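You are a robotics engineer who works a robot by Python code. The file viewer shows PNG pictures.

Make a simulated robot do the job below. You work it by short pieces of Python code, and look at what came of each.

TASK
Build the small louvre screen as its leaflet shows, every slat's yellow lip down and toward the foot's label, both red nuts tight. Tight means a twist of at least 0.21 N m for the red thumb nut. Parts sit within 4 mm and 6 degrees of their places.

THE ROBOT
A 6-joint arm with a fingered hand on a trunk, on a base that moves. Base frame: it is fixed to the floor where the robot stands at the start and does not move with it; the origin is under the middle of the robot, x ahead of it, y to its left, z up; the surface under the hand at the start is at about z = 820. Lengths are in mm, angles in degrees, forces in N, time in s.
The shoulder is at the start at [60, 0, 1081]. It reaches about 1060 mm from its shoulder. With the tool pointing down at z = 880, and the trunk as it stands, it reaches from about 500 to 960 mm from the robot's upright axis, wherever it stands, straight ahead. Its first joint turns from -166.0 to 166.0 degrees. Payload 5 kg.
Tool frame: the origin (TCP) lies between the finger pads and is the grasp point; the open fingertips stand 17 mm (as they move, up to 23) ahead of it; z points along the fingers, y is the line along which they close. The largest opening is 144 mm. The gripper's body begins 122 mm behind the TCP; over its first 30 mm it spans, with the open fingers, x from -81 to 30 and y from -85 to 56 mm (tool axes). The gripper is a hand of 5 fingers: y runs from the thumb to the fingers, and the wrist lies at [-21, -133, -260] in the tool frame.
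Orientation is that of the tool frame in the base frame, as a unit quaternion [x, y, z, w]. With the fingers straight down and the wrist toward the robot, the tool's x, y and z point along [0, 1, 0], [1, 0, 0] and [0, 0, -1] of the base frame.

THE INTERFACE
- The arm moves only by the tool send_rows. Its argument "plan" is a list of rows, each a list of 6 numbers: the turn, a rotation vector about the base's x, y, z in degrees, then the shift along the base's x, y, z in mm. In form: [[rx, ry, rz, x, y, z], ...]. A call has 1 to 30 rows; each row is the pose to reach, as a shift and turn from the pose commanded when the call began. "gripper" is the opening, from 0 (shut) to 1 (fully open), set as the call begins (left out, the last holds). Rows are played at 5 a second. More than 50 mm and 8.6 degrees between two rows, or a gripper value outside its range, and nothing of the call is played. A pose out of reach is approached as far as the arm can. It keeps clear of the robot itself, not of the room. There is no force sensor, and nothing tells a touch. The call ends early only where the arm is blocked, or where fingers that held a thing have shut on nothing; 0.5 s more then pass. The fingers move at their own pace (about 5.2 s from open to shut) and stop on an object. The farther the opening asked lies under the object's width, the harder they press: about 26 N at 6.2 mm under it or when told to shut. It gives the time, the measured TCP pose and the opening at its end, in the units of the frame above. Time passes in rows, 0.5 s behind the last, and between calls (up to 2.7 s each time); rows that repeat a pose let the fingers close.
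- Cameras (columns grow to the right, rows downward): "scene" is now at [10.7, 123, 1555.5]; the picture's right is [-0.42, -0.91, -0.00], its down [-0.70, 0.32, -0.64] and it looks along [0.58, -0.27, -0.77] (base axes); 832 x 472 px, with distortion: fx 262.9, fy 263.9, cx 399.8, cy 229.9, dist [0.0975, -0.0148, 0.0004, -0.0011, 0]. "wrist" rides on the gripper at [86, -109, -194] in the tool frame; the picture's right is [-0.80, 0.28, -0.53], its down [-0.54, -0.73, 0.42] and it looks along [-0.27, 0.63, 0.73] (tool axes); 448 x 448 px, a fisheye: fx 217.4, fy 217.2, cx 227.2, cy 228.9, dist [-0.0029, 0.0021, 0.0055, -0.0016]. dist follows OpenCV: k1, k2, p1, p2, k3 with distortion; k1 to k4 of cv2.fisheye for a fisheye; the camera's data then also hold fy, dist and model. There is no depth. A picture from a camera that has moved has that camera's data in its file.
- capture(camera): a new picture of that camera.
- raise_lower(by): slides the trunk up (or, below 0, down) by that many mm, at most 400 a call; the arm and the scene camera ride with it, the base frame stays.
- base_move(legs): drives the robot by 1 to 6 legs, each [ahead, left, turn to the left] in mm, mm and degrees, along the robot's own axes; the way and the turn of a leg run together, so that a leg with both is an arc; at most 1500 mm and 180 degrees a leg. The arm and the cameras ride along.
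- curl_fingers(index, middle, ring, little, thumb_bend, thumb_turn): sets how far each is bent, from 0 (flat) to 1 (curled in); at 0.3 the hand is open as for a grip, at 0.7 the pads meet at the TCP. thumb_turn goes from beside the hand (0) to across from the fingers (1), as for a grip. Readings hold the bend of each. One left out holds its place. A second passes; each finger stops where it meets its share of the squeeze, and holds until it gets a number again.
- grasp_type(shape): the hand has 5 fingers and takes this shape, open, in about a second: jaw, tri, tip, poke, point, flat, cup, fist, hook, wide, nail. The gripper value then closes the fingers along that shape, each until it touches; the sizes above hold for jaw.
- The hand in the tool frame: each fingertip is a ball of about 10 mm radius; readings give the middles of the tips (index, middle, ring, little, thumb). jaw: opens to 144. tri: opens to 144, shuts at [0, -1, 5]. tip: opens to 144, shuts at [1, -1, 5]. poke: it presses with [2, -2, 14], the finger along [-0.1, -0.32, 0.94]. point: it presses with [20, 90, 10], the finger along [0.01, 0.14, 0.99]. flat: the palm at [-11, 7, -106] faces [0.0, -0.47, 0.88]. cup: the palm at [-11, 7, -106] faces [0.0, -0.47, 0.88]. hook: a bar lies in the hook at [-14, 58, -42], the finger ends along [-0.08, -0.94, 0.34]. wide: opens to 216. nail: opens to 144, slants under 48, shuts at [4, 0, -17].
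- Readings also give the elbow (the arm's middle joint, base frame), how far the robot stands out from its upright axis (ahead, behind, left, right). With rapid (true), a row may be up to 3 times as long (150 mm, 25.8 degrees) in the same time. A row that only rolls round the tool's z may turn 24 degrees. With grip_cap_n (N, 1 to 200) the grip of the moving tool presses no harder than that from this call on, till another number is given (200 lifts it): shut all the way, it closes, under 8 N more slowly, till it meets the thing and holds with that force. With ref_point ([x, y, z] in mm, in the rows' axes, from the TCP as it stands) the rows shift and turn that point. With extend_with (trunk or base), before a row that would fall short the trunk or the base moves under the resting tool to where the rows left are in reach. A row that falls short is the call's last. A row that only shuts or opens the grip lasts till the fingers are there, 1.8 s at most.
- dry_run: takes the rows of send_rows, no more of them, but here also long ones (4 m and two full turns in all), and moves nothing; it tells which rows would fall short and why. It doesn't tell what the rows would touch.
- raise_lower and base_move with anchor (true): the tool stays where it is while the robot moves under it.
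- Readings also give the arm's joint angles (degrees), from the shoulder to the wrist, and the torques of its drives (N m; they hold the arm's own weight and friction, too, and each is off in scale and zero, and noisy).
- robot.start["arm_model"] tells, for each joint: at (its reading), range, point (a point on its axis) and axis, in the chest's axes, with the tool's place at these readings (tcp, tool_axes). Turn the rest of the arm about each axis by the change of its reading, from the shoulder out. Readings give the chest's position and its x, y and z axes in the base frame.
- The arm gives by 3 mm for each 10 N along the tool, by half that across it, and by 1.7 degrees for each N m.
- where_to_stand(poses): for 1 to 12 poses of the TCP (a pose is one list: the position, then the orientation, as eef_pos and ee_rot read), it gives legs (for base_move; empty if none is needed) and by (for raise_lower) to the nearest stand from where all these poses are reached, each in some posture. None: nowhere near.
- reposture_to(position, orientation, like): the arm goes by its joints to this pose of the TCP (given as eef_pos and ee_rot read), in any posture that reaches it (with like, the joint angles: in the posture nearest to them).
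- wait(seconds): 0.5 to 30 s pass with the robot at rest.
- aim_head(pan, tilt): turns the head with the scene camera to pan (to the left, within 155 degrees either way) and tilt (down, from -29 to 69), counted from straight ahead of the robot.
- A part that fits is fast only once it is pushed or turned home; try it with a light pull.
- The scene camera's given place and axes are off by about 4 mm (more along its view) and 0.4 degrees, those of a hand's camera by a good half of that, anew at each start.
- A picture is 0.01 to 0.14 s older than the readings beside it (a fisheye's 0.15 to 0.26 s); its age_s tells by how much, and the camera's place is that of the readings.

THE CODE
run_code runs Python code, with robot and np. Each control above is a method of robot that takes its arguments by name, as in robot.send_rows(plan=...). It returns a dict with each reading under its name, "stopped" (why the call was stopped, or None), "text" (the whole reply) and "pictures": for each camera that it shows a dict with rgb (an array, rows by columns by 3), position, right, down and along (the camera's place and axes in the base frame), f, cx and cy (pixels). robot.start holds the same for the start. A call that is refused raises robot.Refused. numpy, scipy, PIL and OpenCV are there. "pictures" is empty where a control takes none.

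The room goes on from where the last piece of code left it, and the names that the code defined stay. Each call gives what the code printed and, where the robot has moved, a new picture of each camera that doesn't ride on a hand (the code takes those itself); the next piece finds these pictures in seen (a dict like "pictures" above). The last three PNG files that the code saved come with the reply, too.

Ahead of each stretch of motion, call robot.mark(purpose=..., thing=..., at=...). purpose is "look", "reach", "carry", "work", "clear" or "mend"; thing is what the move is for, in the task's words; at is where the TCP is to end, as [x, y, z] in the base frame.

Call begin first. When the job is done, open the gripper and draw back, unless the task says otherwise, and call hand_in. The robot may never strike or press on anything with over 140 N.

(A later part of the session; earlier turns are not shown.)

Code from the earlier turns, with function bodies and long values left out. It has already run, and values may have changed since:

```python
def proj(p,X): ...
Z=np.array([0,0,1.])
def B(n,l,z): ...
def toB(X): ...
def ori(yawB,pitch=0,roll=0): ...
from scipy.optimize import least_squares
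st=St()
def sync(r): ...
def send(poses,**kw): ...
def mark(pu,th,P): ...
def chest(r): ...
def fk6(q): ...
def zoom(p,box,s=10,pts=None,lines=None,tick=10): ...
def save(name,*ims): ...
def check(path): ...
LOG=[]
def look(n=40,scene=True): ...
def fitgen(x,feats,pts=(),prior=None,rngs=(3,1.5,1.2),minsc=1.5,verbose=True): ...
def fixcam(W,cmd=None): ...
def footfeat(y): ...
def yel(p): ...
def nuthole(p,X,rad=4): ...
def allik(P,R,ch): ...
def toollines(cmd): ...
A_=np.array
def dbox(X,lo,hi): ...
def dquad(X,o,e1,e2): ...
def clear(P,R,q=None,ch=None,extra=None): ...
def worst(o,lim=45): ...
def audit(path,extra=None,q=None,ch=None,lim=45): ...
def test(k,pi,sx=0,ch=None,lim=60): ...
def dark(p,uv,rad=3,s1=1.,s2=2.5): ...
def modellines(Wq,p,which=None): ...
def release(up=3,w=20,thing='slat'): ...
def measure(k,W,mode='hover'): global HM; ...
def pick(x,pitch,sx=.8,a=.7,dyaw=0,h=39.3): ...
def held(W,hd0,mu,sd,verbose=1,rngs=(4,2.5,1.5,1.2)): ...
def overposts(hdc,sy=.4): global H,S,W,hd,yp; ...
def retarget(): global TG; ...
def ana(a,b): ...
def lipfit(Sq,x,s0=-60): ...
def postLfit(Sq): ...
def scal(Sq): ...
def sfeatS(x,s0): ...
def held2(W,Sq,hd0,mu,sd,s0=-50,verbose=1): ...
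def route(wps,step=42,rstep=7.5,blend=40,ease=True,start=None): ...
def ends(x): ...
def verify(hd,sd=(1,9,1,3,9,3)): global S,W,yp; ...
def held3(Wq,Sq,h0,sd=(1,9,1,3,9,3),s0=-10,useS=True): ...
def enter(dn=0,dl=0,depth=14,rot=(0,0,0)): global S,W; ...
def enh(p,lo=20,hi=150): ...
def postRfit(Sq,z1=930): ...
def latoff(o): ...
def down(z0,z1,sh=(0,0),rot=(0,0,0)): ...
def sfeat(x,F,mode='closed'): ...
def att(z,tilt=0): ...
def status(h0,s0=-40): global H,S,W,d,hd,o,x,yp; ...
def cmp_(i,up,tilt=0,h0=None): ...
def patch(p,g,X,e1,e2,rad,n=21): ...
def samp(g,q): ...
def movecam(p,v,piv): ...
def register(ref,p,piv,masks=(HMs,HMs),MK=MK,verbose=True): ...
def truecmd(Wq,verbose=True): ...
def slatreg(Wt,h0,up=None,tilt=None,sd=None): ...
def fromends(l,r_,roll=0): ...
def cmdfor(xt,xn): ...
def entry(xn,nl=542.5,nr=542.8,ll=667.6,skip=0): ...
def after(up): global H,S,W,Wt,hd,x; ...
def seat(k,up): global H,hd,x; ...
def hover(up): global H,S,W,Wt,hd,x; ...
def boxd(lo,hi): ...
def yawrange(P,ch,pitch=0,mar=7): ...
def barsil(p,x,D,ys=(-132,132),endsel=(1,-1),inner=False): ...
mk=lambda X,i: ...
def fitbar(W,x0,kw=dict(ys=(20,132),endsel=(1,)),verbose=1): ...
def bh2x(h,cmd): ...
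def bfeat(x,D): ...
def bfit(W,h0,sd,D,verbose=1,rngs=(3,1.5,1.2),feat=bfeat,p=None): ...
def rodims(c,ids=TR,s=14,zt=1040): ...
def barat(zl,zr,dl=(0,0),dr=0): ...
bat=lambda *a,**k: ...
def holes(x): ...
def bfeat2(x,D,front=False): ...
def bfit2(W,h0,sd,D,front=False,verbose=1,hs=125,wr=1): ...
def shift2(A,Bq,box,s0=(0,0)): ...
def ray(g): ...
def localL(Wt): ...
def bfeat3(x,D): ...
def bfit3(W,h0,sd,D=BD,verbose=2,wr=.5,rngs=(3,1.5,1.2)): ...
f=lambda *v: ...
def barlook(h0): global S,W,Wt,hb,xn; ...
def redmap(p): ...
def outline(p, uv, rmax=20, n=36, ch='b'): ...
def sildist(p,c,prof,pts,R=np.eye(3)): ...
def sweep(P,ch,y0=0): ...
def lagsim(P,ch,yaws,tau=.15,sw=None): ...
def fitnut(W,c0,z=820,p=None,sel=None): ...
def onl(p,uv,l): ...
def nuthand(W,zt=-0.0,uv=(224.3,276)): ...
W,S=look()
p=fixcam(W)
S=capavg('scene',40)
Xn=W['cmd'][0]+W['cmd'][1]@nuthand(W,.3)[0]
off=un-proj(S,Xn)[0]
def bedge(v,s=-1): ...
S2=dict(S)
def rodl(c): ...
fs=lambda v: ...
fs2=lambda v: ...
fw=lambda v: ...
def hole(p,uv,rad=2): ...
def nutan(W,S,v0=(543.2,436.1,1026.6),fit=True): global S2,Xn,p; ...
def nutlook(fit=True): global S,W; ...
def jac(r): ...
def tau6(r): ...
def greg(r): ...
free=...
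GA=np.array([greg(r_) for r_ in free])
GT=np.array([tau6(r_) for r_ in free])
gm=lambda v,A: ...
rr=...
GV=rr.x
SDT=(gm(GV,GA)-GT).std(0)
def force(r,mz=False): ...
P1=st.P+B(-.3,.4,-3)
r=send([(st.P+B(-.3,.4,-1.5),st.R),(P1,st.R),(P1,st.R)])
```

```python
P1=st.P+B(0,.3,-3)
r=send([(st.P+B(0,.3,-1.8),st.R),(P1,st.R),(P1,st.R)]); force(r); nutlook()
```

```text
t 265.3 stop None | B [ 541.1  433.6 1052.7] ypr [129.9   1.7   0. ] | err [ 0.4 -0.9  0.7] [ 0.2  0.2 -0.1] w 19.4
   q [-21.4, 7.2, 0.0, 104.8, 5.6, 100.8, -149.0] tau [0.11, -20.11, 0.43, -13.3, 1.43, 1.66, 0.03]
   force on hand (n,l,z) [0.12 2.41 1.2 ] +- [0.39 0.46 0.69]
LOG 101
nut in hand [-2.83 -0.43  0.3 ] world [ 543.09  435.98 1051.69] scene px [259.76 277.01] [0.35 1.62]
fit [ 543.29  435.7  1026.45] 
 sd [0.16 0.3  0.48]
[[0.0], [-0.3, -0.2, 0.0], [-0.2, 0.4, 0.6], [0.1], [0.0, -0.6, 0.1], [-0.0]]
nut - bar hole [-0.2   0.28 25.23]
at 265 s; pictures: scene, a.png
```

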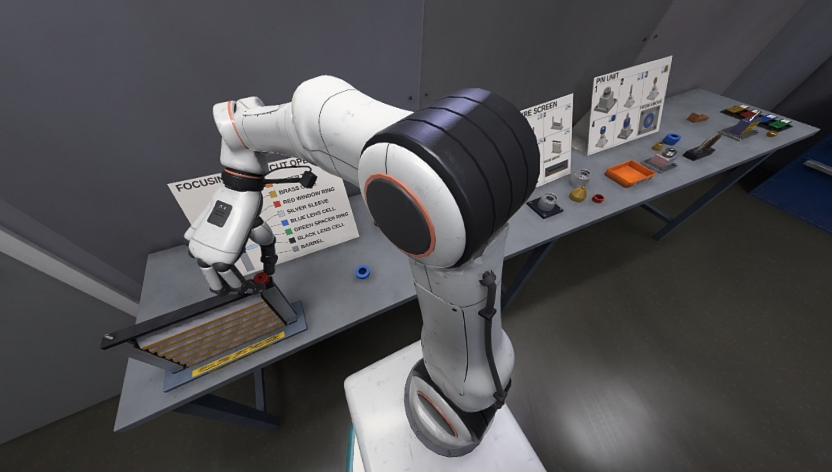

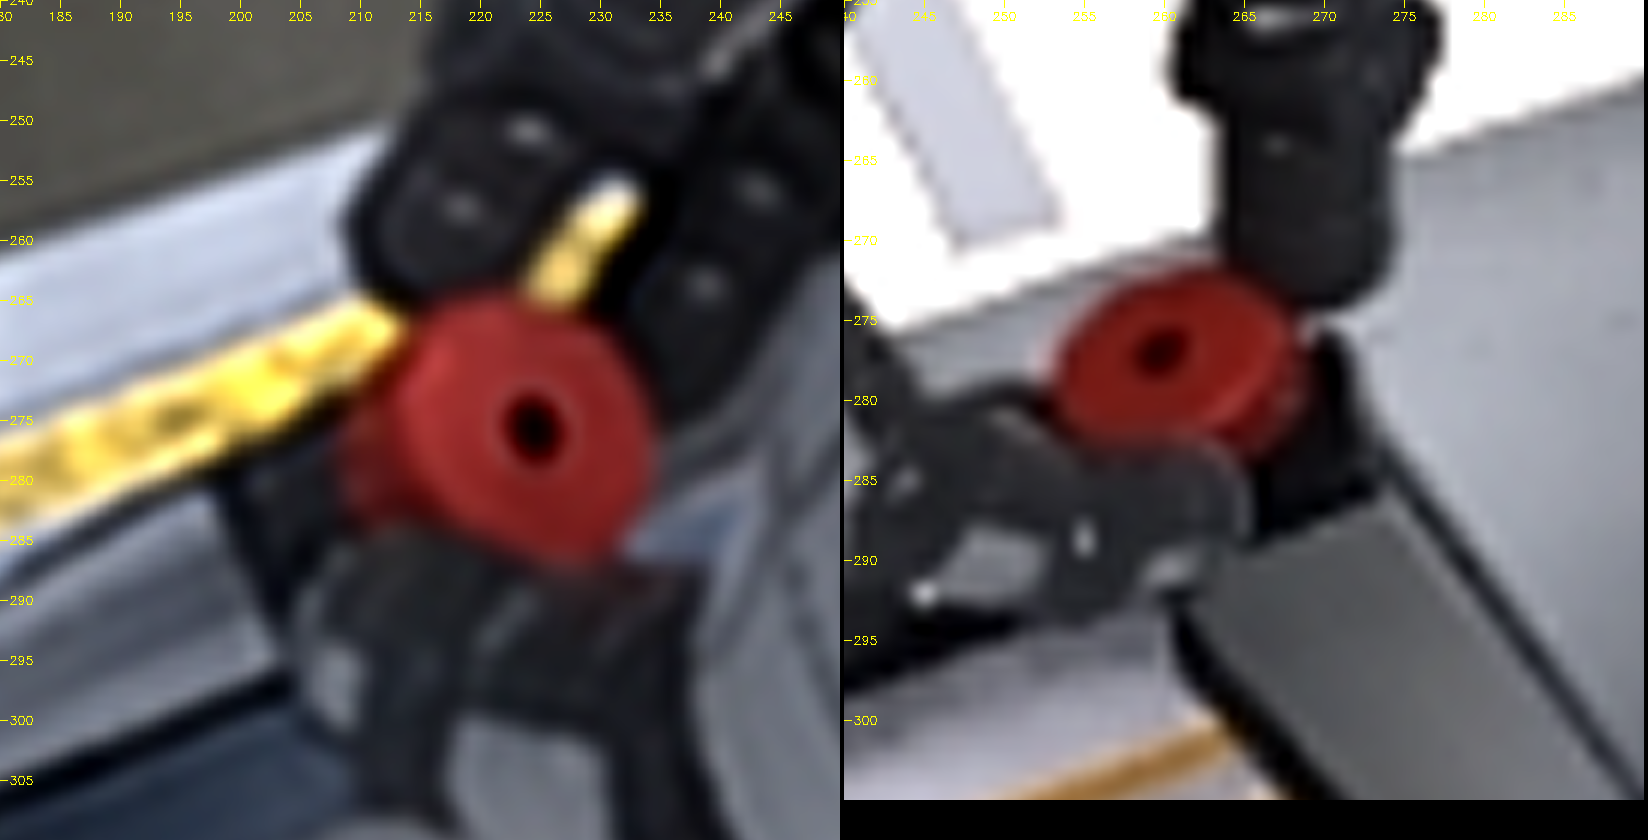

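```python
P1=st.P+B(0,.2,-5)
r=send([(st.P+B(0,.2,-3),st.R),(P1,st.R),(P1,st.R)]); force(r); nutlook()
```

```text
t 266.0 stop None | B [ 541.8  433.8 1050.6] ypr [129.9   1.7  -0.1] | err [ 1.2 -0.8  3.6] [ 0.2  0.1 -0.1] w 19.4
   q [-21.5, 7.4, 0.0, 105.0, 5.9, 100.4, -148.9] tau [-0.34, -18.48, 0.18, -11.87, 0.93, 1.22, -0.08]
   force on hand (n,l,z) [0.31 2.02 5.81] +- [0.39 0.46 0.69]
LOG 102
nut in hand [-3.25  0.1   0.3 ] world [ 543.08  436.85 1046.7 ] scene px [259.5  277.57] [-0.33  0.75]
fit [ 543.26  435.19 1024.67] 
 sd [0.19 0.49 0.83]
[[0.1], [-0.3, -0.4, -0.1], [-0.1, 0.2, 0.9], [0.5, 0.1], [-0.4, 0.4, -0.4], [-0.2]]
nut - bar hole [-0.17  1.66 22.03]
at 266 s; pictures: scene, a.png
```

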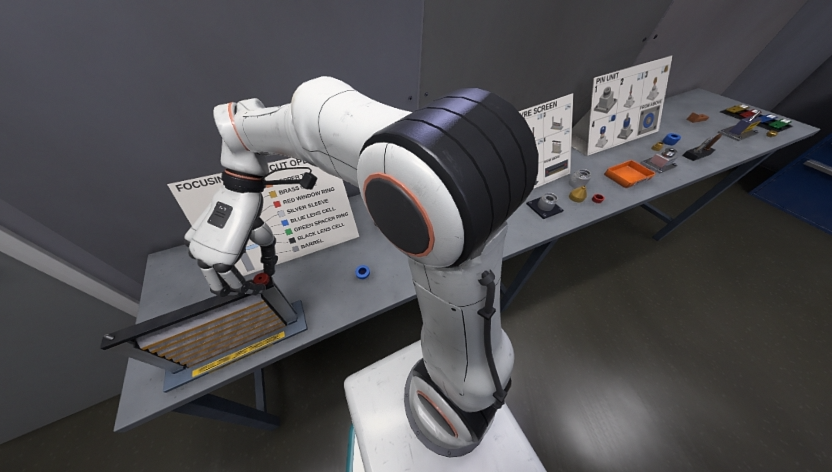

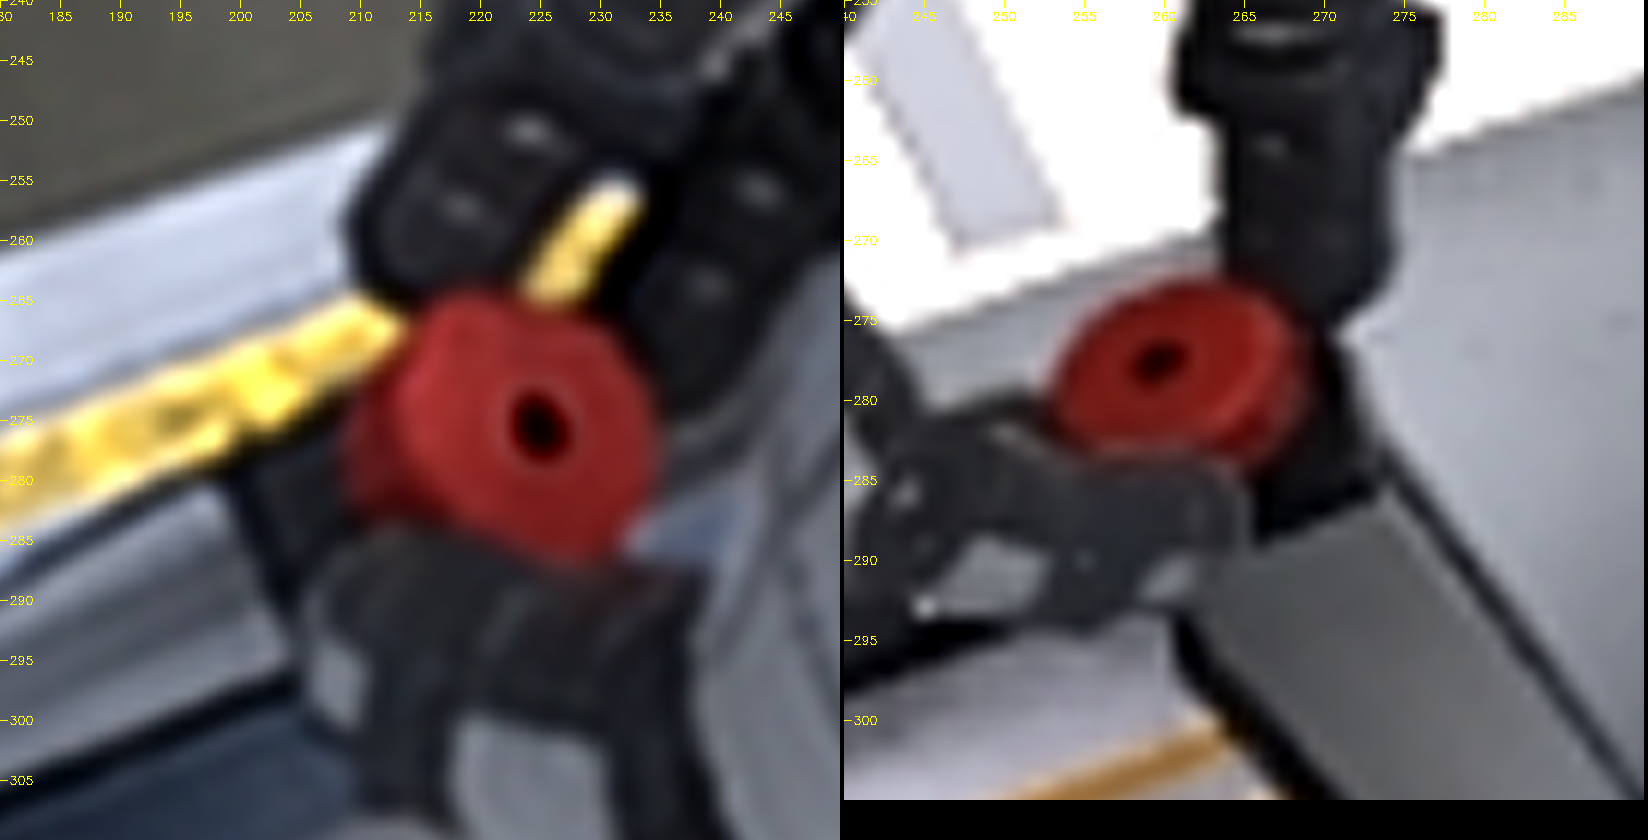

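```python
NO=A_([-.8,.1,0]); 
def onrod(ax,y,z,pi=1.5): R=ori(y,pi); o=R@NO; o[2]=0; return B(ax[0],ax[1],z)-o,R
def yawsteps(y0,y1,fast=8.4,slow=4.8,yc=28,wd=38,ease=True):
    s=np.sign(y1-y0); ys=np.linspace(y0,y1,400); sp=fast+(slow-fast)*np.exp(-((ys-yc)/wd)**4)
    c=np.r_[0,np.cumsum(np.abs(np.diff(ys))/sp[1:])]; n=int(np.ceil(c[-1]+.9)); v=np.ones(n); v[0]=.6; v[-1]=.5
    return np.interp(np.cumsum(v)/v.sum()*c[-1],c,ys)
AXR=A_([541.3,435.5]); print(toB(st.P),toB(onrod(AXR,130,1047)[0]))
ys=yawsteps(130,-20); path=[onrod(AXR,y,1047.2) for y in ys]; path.append(path[-1]); print(len(path)); assert check(path)
mark('work','red nut',path[-1][0]); r=send(path); print(r['fingertips']); force(r,True)
if r['stopped']: sync(r)
W,S=look(); print(nuthand(W,.3))
save('a.png',zoom(enh(W,5,150),(170,235,260,315),11,tick=5),zoom(enh(S,5,150),(240,255,290,305),16,tick=5))
```

```text
[ 540.66  434.68 1047.  ] [ 540.75  434.91 1047.  ]
26
rows 26 ik err 0.0 margin 12 maxstep 13 end q [-56. -11. 125. -63.  74.  75.]
t 271.4 stop None | B [ 540.9  436.6 1048.4] ypr [-19.9   1.5   0.1] | err [-0.6  0.3  1.2] [ 0.1 -0.   0.1] w 17.7
   q [-56.4, -11.4, 0.0, 125.0, -63.5, 74.5, 74.5] tau [0.01, -12.37, 0.48, -13.09, -1.92, 0.35, -0.21]
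[[13.3, 16.8, 5.8], [-12.7, 17.8, 5.7], [-36.2, -5.6, -93.3], [-52.2, -8.4, -99.9], [0.2, -23.1, 4.7]]
   force on hand (n,l,z,Mz) [1.25 3.73 2.1  0.03] +- [0.58 0.4  0.83 0.06]
LOG 103
(array([-2.06, -0.14,  0.3 ]), array([224.08, 275.31]))
at 271 s; pictures: scene, a.png
```

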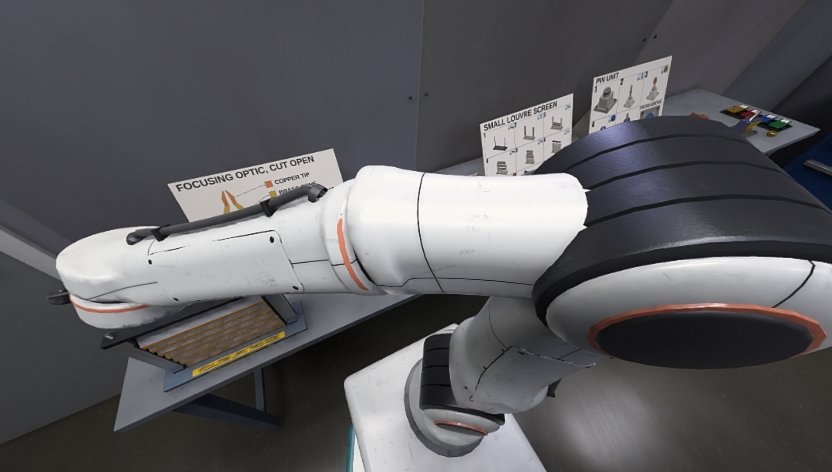

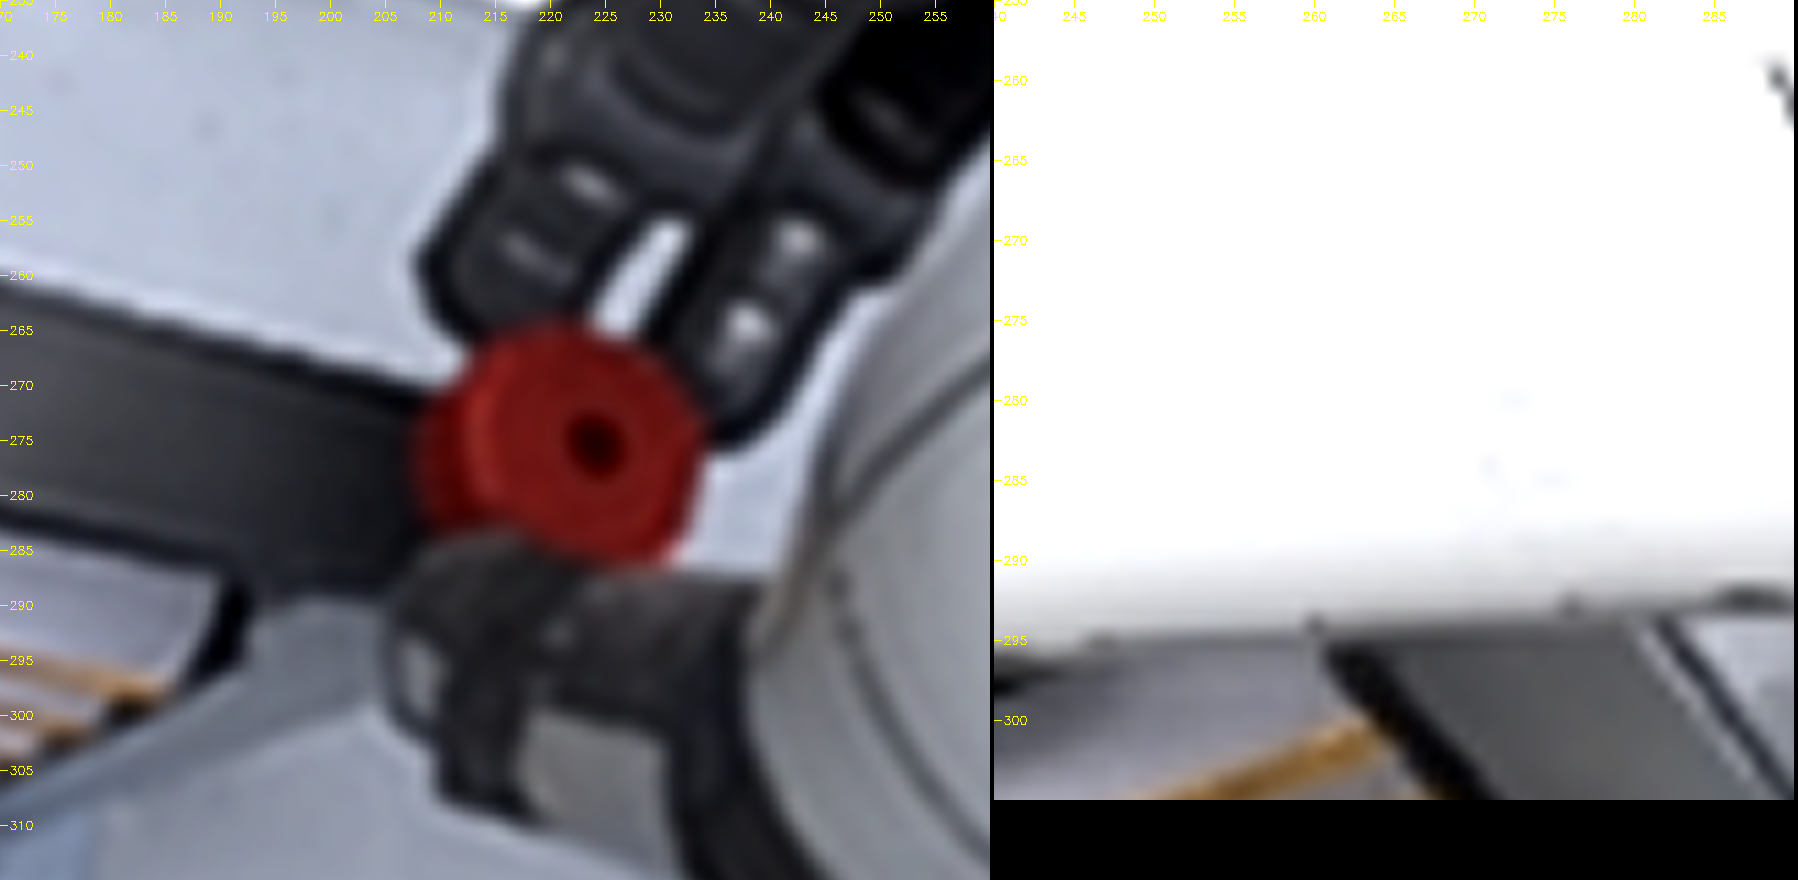

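```python
ys=yawsteps(-20,-176); AX2=A_([541.4,436.1])
path=[onrod(AXR+(AX2-AXR)*min(1,(i+1)/3),y,1047.2+(y+20)/156*1.0) for i,y in enumerate(ys)]; path.append(path[-1]); assert check(path); AXR=AX2
mark('work','red nut',path[-1][0]); r=send(path); print(r['fingertips']); force(r,True)
if r['stopped']: sync(r)
W,S=look(); print(nuthand(W,.3))
save('a.png',zoom(enh(W,5,150),(170,235,260,315),11,tick=5),zoom(enh(S,5,150),(240,255,290,305),16,tick=5))
```

```text
rows 21 ik err 0.0 margin 14 maxstep 8 end q [-32.  21.  88. -31. 134. 158.]
t 275.7 stop None | B [ 540.4  435.1 1048.3] ypr [-176.1    1.6    0.3] | err [-1.1 -0.2  2.1] [-0.3  0.1 -0.1] w 18.2
   q [-32.4, 21.0, 0.0, 87.2, -32.4, 134.8, 158.0] tau [0.34, -22.47, 0.5, -10.31, 0.54, 1.13, -0.05]
[[12.4, 16.3, 7.3], [-12.7, 17.8, 5.7], [-36.2, -5.6, -93.3], [-52.2, -8.4, -99.9], [0.2, -23.1, 4.7]]
   force on hand (n,l,z,Mz) [-0.04  1.08  7.31  0.07] +- [0.53 0.52 0.82 0.08]
LOG 104
(array([-2.53, -0.68,  0.3 ]), array([224.28, 275.93]))
at 276 s; pictures: scene, a.png
```

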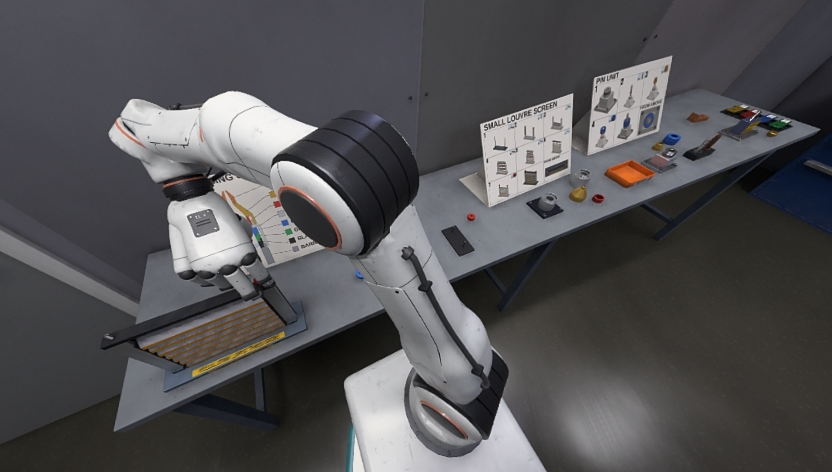

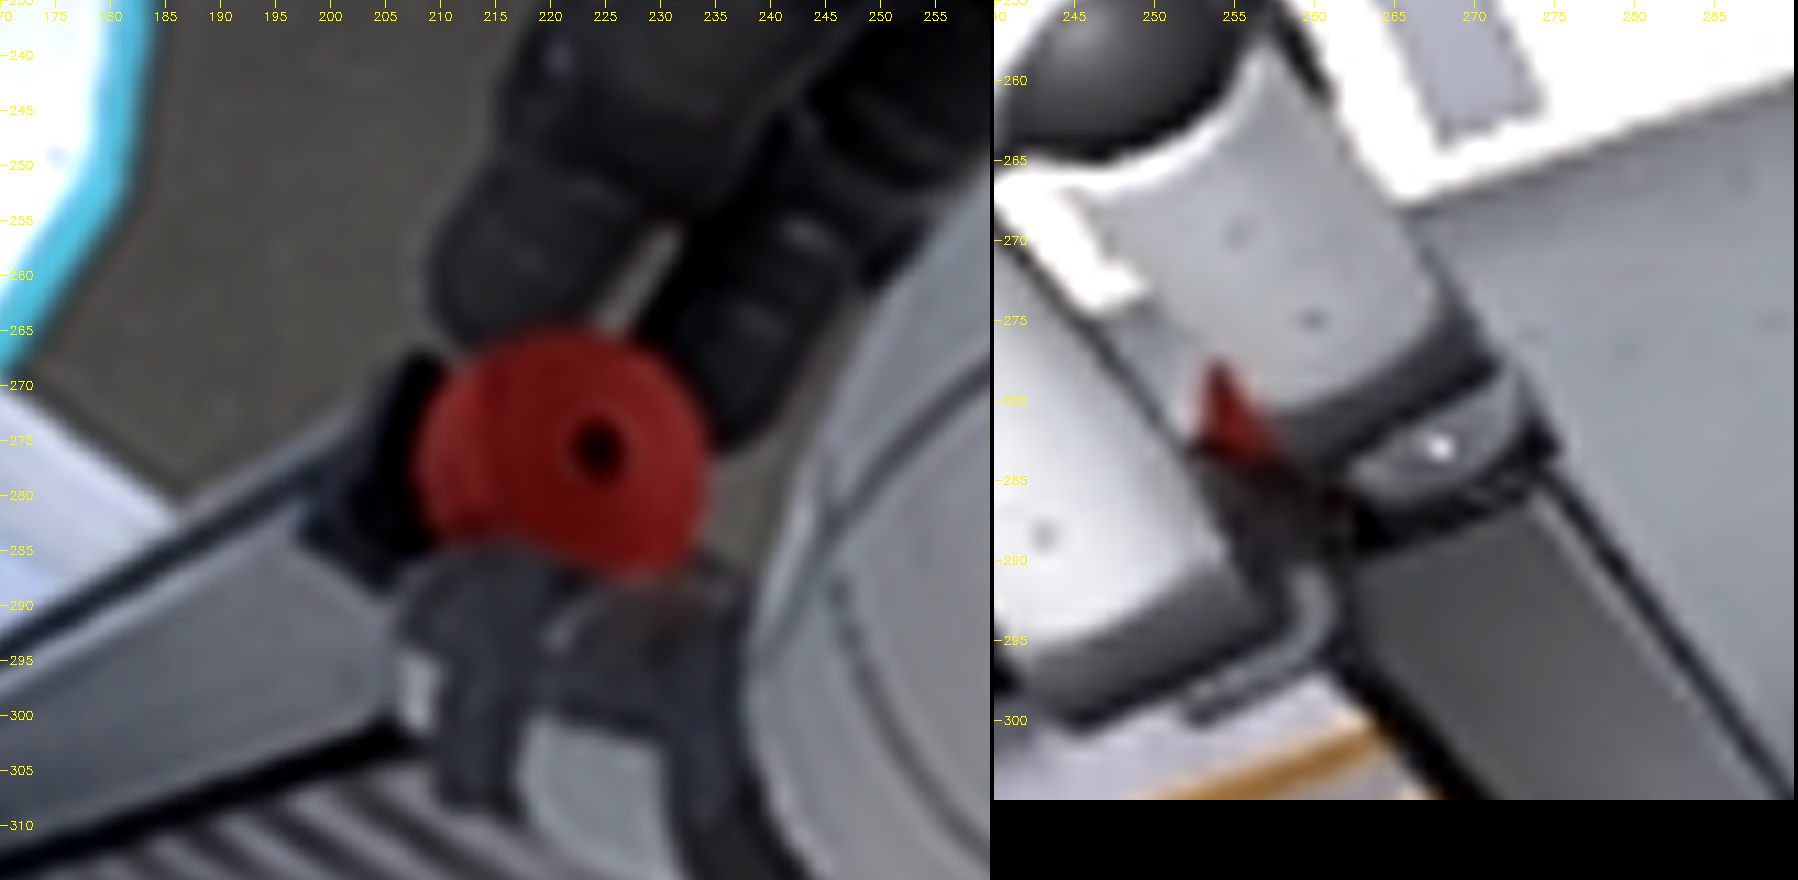

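```python
ch=chest(st.r); Pax=B(*AXR,1051); sw=sweep(Pax,ch); print(sw[0].min(),sw[0].max())
ys=yawsteps(-176,136,20,9,22,42)
o=lagsim(Pax,ch,np.r_[-176,ys],.15,sw); print(len(ys),o[:,1:].min(0),o[:,1:].max(0))
mark('reach','red nut',onrod(AXR,136,1049)[0])
r=send([onrod(AXR,-176,1049)]*2,gripper=42/144); print(r['fingertips'])
assert r['width']>34
path=[onrod(AXR,y,1049+3*np.sin(np.pi*(i+1)/len(ys))**.5 if i<len(ys)-1 else 1049) for i,y in enumerate(ys)]; path.append(path[-1]); print(check(path))
try: r=send(path)
except robot.Refused as e:
    print('refused',e); r=None
if r:
    force(r,True); W,S=look(); print(hole(S,A_([260,278])))
    save('a.png',zoom(enh(W,5,150),(170,235,260,315),11,tick=5),zoom(enh(S,5,150),(240,255,290,305),16,tick=5))
```

```text
-183 150
21 [-2.35 -2.56 -2.59] [1.58 0.01 0.44]
t 277.2 stop None | B [ 541.8  434.8 1049.3] ypr [-176.1    1.6    0.1] | err [ 0.2 -0.5  0.3] [-0.1  0.1 -0.1] w 43.0
   q [-32.3, 20.9, 0.0, 87.2, -32.4, 134.9, 157.9] tau [-0.74, -26.03, 0.23, -12.61, 1.09, 1.99, 0.0]
[[12.1, 30.9, 6.5], [-12.5, 31.2, 4.8], [-34.7, -9.7, -81.0], [-51.5, -12.1, -88.1], [-0.1, -32.8, 4.3]]
rows 22 ik err 0.0 margin 12 maxstep 27 end q [ -23.    9.  103.    2.  104. -154.]
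True
t 282.3 stop None | B [ 540.3  434.1 1048.7] ypr [136.2   1.5  -0.2] | err [-0.6 -1.3 -0.3] [ 0.1 -0.1  0.2] w 43.1
   q [-22.6, 9.3, 0.0, 102.5, 2.1, 104.4, -154.4] tau [-0.42, -20.9, 0.32, -14.22, 1.97, 2.05, 0.01]
   force on hand (n,l,z,Mz) [ 0.1   0.64 -0.54  0.  ] +- [0.41 0.46 0.73 0.07]
LOG 105
[259.8  277.76]
at 282 s; pictures: scene, a.png
```

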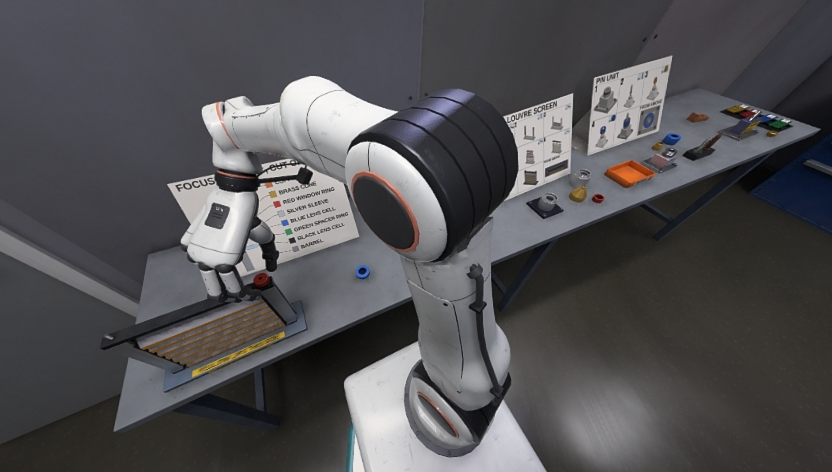

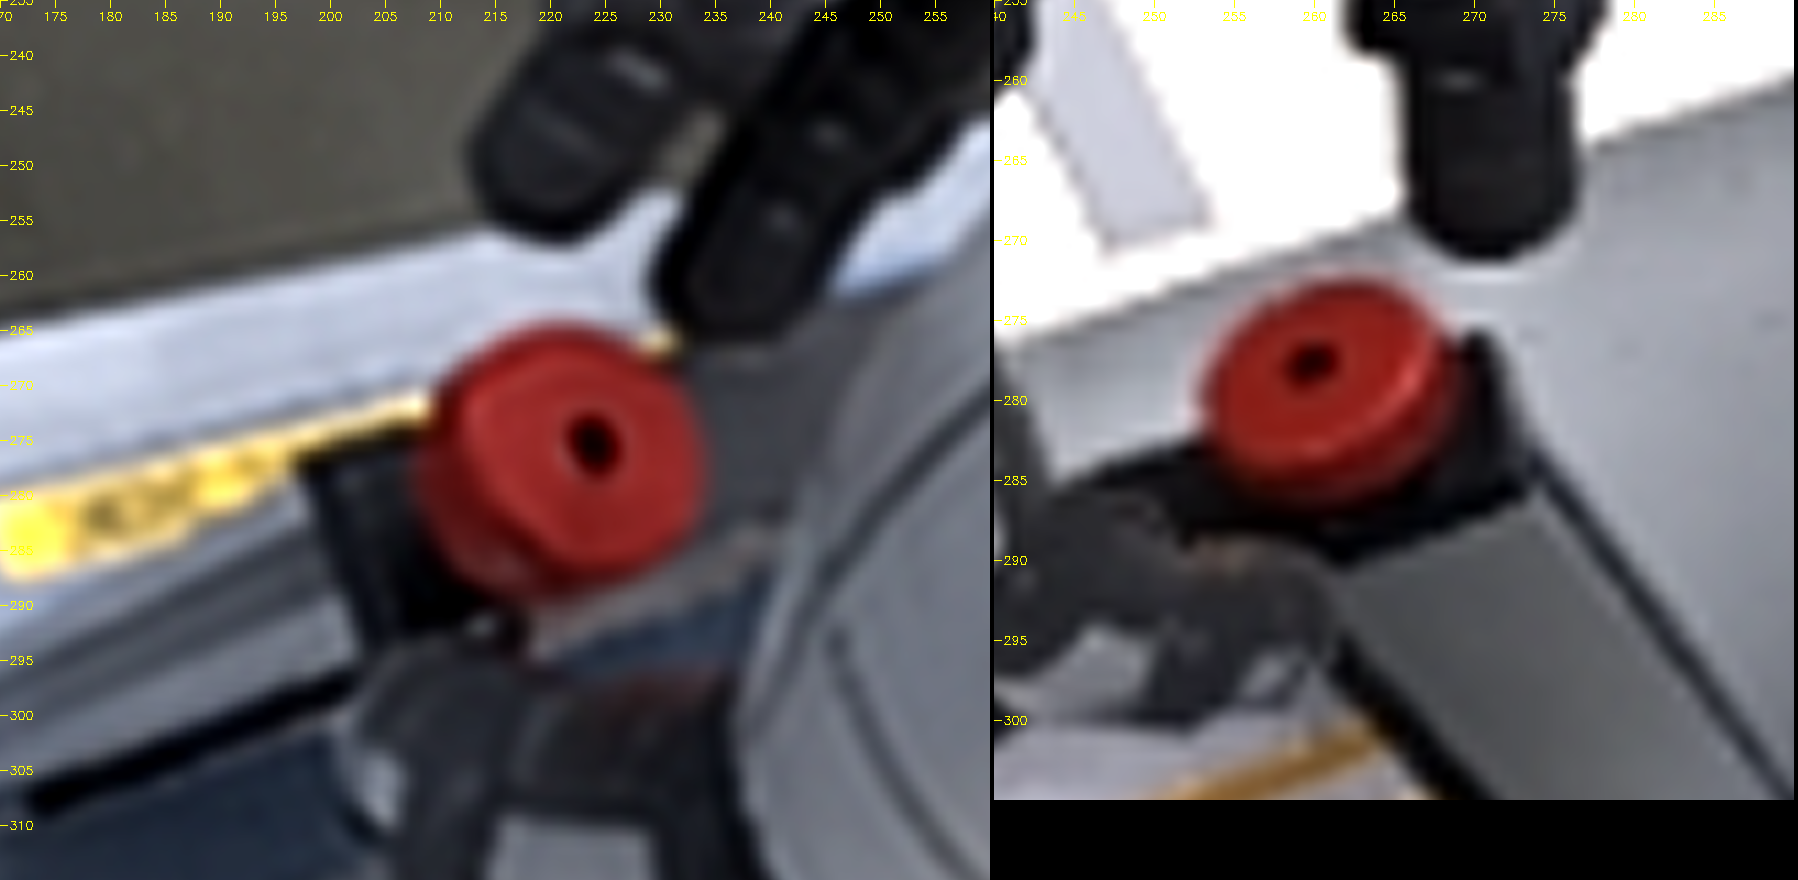

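```python
NH=[]
def nuth(S,uv=(260,278.2)):
    u=hole(S,A_(uv)); sh,e=shift2(LOG[105][1],S,(262,294,296,326)); u=u-sh; 
    d=(u-A_([259.8,277.76]))@A_([.19,.23])/(.19**2+.23**2); print('nut px',u,'shift',sh,'down',d.round(2)); NH.append(d); return u
def grip(ax,y,z,cap=12):
    mark('work','red nut',onrod(ax,y,z)[0]); r=send([onrod(ax,y,z)],gripper=0.0,grip_cap_n=cap); print(r['fingertips']); force(r,True); return r
def turn(ax,y0,y1,z0,pitch=1.25,fast=15,slow=5.6,yc=28):
    ys=yawsteps(y0,y1,fast,slow,yc,34); path=[onrod(ax,y,z0+(y-y0)/360*pitch) for y in ys]; assert check(path) and len(path)<=30, len(path)
    mark('work','red nut',path[-1][0]); r=send(path); print(r['fingertips']); f=force(r,True)
    if r['stopped']: sync(r)
    return r
def back(ax,y0,y1,z0,z1,yc=22):
    mark('reach','red nut',onrod(ax,y1,z1)[0])
    r=send([onrod(ax,y0,z0)],gripper=42/144)
    if r['width']<33: r=send([onrod(ax,y0,z0)]*2)
    ys=yawsteps(y0,y1,21,10,yc,42); n=len(ys)
    path=[onrod(ax,y,z0+(z1-z0)*(i+1)/n+3*max(0,np.sin(np.pi*(i+1)/n))**.5) for i,y in enumerate(ys)]; assert check(path)
    r=send(path); force(r,True); return r
print(len(yawsteps(136,-174,15,5.6,28,34)))
grip(AXR,136,1049)
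r=turn(AXR,136,-174,1048.6)
W,S=look(); print(nuthand(W,.3))
save('a.png',zoom(enh(W,5,150),(170,235,260,315),11,tick=5))
```

```text
28
t 284.2 stop None | B [ 540.3  433.9 1048.6] ypr [136.    1.6   0.1] | err [-0.6 -1.5 -0.4] [ 0.   0.1 -0. ] w 18.7
   q [-22.6, 9.4, 0.0, 102.5, 2.1, 104.5, -154.3] tau [-0.86, -22.05, 0.28, -13.93, 2.11, 1.85, -0.01]
[[12.7, 16.9, 6.6], [-12.5, 19.3, 5.7], [-35.3, -10.2, -85.8], [-50.4, -9.9, -95.1], [0.1, -22.3, 4.6]]
   force on hand (n,l,z,Mz) [-0.37 -0.32  0.12  0.02] +- [0.41 0.46 0.73 0.07]
rows 28 ik err 0.0 margin 12 maxstep 20 end q [-33.  21.  87. -33. 135. 156.]
t 290.2 stop None | B [ 544.1  434.8 1049.1] ypr [-174.2    1.6    0.1] | err [ 2.5 -0.5  1.6] [-0.1  0.  -0.2] w 16.8
   q [-32.8, 21.3, 0.0, 86.9, -33.7, 135.5, 156.2] tau [-1.76, -24.05, 0.31, -11.53, 1.83, 2.61, -0.09]
[[12.7, 15.5, 5.9], [-13.3, 18.3, 5.1], [-35.5, -6.4, -92.8], [-52.8, -7.8, -99.7], [-1.1, -22.0, 3.9]]
   force on hand (n,l,z,Mz) [ 3.58 -1.7   2.27  0.05] +- [0.54 0.52 0.82 0.08]
LOG 106
(array([-2.88, -0.6 ,  0.3 ]), array([224.56, 276.02]))
at 290 s; pictures: scene, a.png
```

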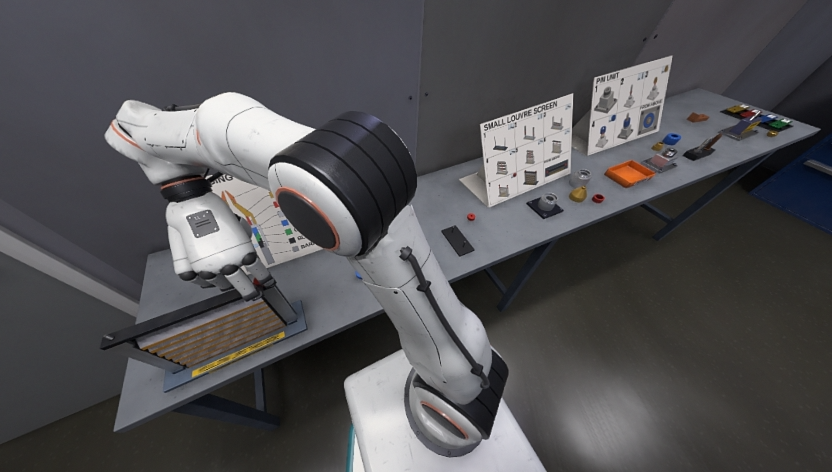

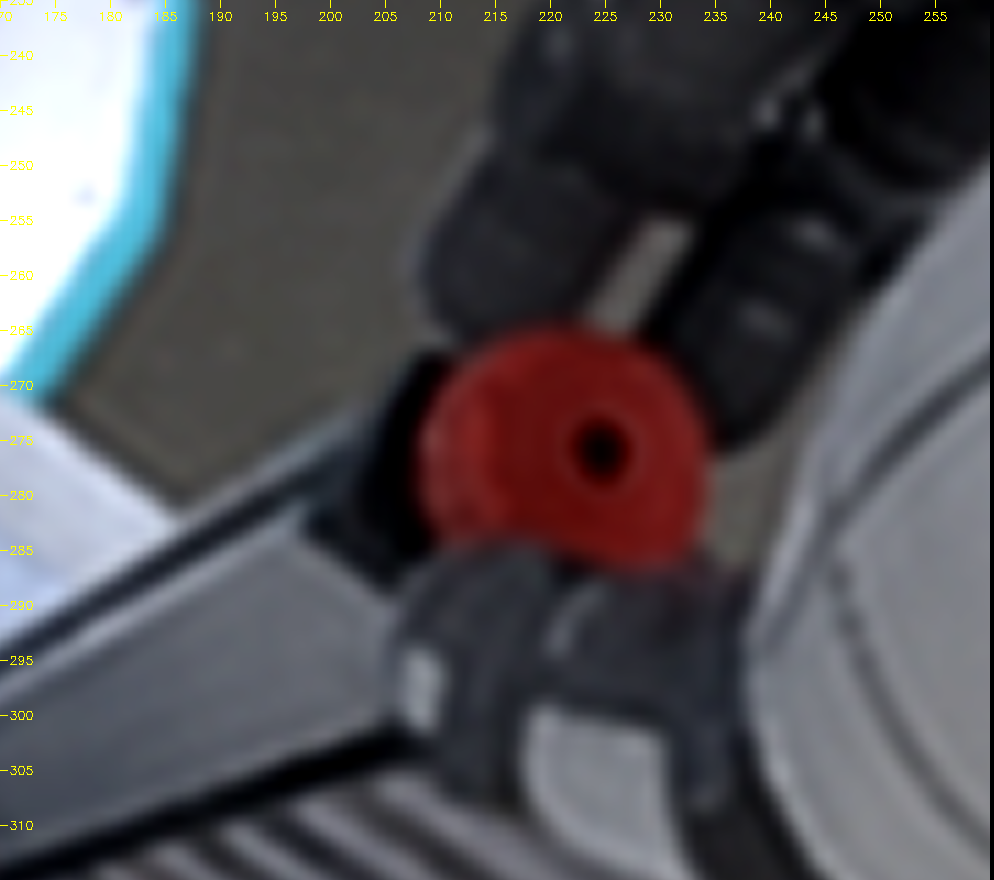

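```python
r=back(AXR,-174,136,1048.2,1048.0)
W,S=look(); nuth(S); print(nuthand(W,.3),nuthand(LOG[105][0],.3))
save('a.png',zoom(enh(W,5,150),(170,235,260,315),11,tick=5),zoom(ana(LOG[105][1],S),(240,255,290,305),16,tick=5))
```

```text
t 291.9 stop None | B [ 541.9  435.4 1048.4] ypr [-174.     1.7    0.1] | err [0.3 0.1 0.2] [-0.1  0.1 -0. ] w 41.9
   q [-32.7, 21.2, 0.0, 87.0, -33.5, 135.4, 155.8] tau [-0.37, -26.03, 0.42, -12.64, 1.04, 2.0, -0.03]
rows 20 ik err 0.0 margin 12 maxstep 28 end q [ -22.    9.  103.    2.  104. -154.]
t 296.7 stop None | B [ 541.9  435.4 1048.4] ypr [136.3   1.5  -0.3] | err [ 0.9 -0.   0.4] [ 0.2 -0.2  0.3] w 41.7
   q [-22.6, 9.4, 0.0, 102.6, 2.2, 104.2, -154.5] tau [-0.92, -21.24, 0.52, -14.04, 2.07, 2.05, -0.04]
   force on hand (n,l,z,Mz) [ 0.32 -0.03 -0.16 -0.06] +- [0.41 0.46 0.73 0.07]
LOG 107
nut px [259.97 278.04] shift [ 0.02 -0.01] down 1.08
(array([-2.44, -1.22,  0.3 ]), array([224.07, 276.3 ])) (array([-1.87, -0.36,  0.3 ]), array([223.88, 275.39]))
at 297 s; pictures: scene, a.png
```

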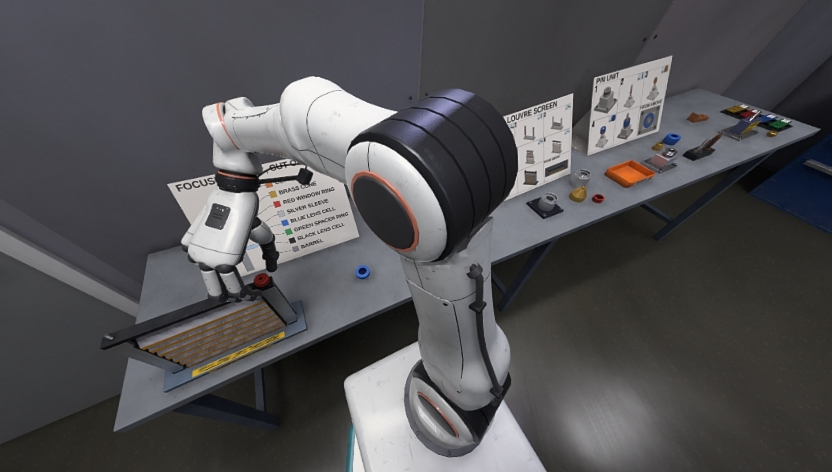

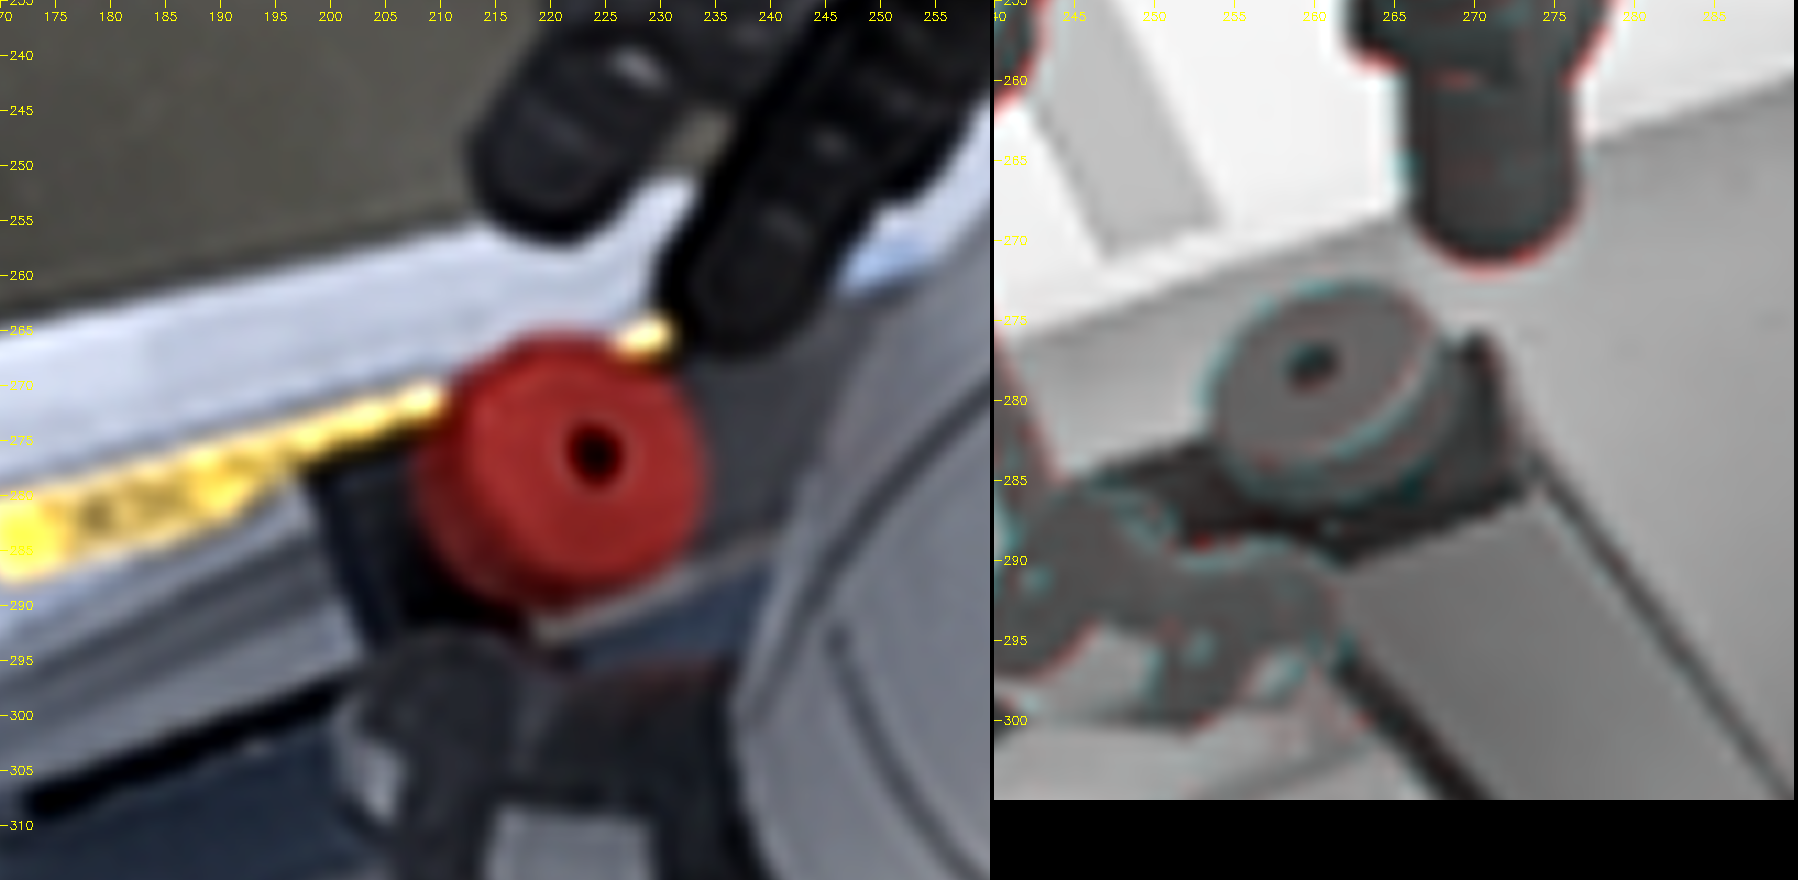

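```python
grip(AXR,136,1048.0)
r=turn(AXR+[.2,0],136,-174,1047.8)
W,S=look(); print(nuthand(W,.3))
save('a.png',zoom(ana(LOG[106][0],W),(170,235,260,315),11,tick=5))
```

```text
t 298.4 stop None | B [ 541.7  434.8 1048.4] ypr [136.    1.3   0.1] | err [ 0.7 -0.6  0.4] [-0.2 -0.1 -0. ] w 18.7
   q [-22.6, 9.5, 0.0, 102.5, 2.1, 104.3, -154.2] tau [-1.12, -21.3, 0.44, -14.17, 2.43, 2.12, -0.03]
[[12.9, 16.3, 6.4], [-13.2, 20.4, 5.1], [-35.3, -9.7, -84.5], [-50.7, -10.3, -94.1], [-0.7, -22.6, 4.0]]
   force on hand (n,l,z,Mz) [ 0.24 -1.23 -0.28  0.  ] +- [0.41 0.46 0.73 0.07]
rows 28 ik err 0.0 margin 12 maxstep 20 end q [-33.  21.  87. -33. 135. 156.]
t 304.4 stop None | B [ 542.7  432.  1046.9] ypr [-174.2    1.5    0.5] | err [ 0.9 -3.3  0.2] [-0.5 -0.  -0.2] w 17.8
   q [-32.9, 21.3, 0.0, 86.9, -33.9, 135.5, 156.3] tau [-0.32, -25.52, 0.28, -11.73, 0.95, 2.48, 0.09]
[[11.8, 16.9, 6.8], [-13.9, 18.9, 4.9], [-36.0, -6.5, -92.8], [-52.2, -7.7, -99.4], [-0.7, -22.6, 4.0]]
   force on hand (n,l,z,Mz) [ 2.67  1.85 -0.49  0.01] +- [0.54 0.52 0.82 0.08]
LOG 108
(array([-3.73,  0.27,  0.3 ]), array([225.41, 275.71]))
at 304 s; pictures: scene, a.png
```

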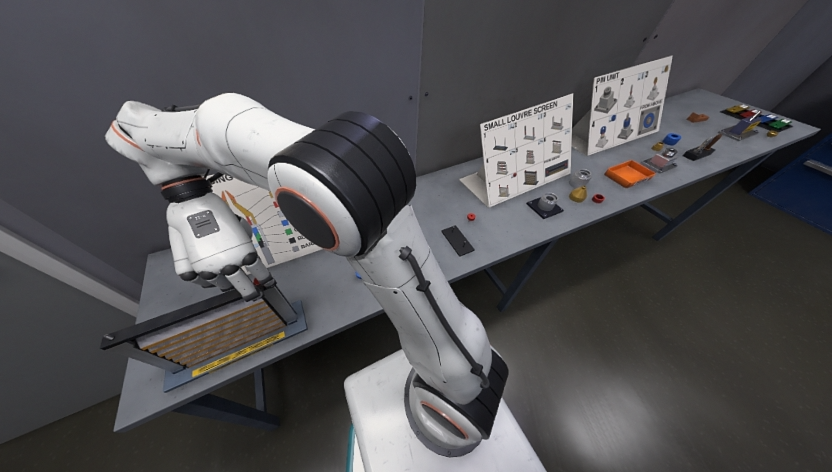

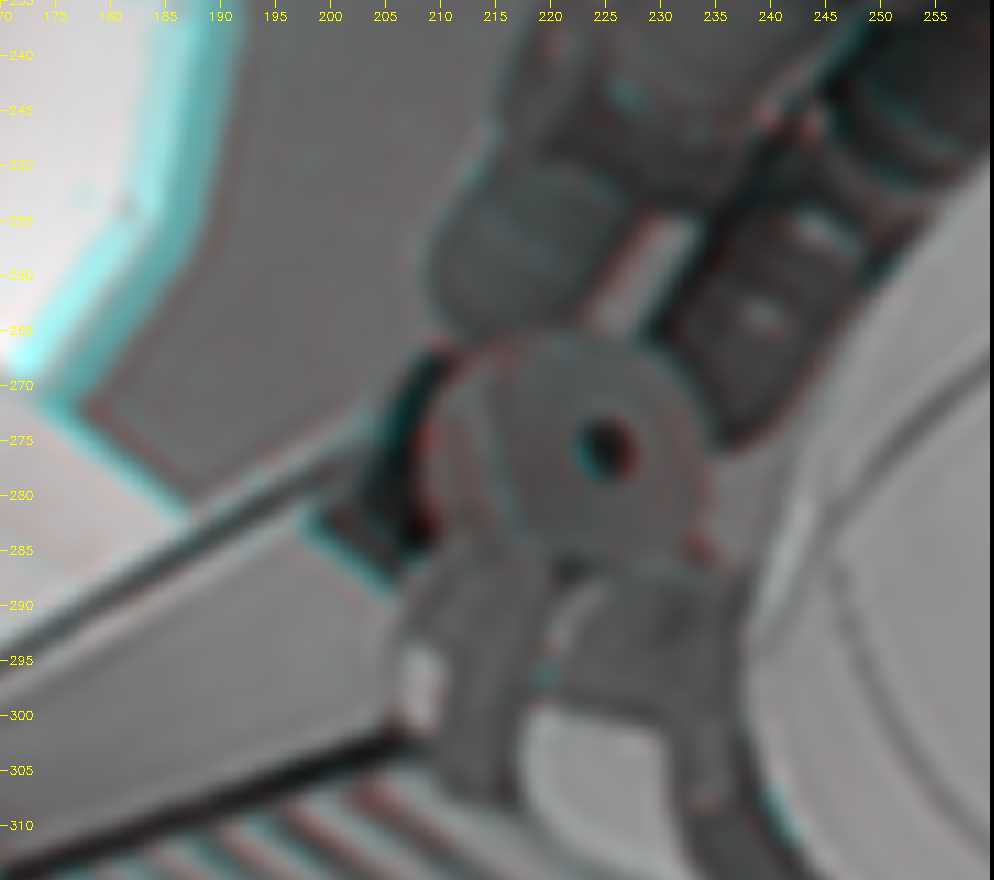

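```python
r=back(AXR,-174,136,1047.6,1047.6)
W,S=look(); nuth(S); print(nuthand(W,.3))
save('a.png',zoom(enh(W,5,150),(170,235,260,315),11,tick=5),zoom(ana(LOG[107][1],S),(240,255,290,305),16,tick=5))
```

```text
t 305.9 stop None | B [ 542.2  434.4 1046.6] ypr [-173.9    1.5   -0.1] | err [ 0.6 -0.9 -1. ] [0.1 0.  0.1] w 40.2
   q [-32.7, 21.1, 0.0, 87.2, -33.4, 135.1, 155.8] tau [-0.45, -25.59, 0.19, -12.98, 1.04, 2.04, -0.03]
rows 20 ik err 0.0 margin 12 maxstep 28 end q [ -22.    9.  103.    2.  104. -154.]
t 310.8 stop None | B [ 541.7  435.  1048.3] ypr [136.2   1.7  -0.2] | err [ 0.8 -0.5  0.7] [0.3 0.  0.2] w 40.1
   q [-22.5, 9.4, 0.0, 102.7, 2.4, 104.3, -154.8] tau [-1.35, -21.18, 0.09, -13.78, 2.07, 2.04, -0.04]
   force on hand (n,l,z,Mz) [ 0.66 -0.38  0.63 -0.08] +- [0.41 0.46 0.72 0.07]
LOG 109
nut px [260.03 278.17] shift [0.05 0.03] down 1.55
(array([-2.42, -1.65,  0.3 ]), array([223.95, 276.62]))
at 311 s; pictures: scene, a.png
```

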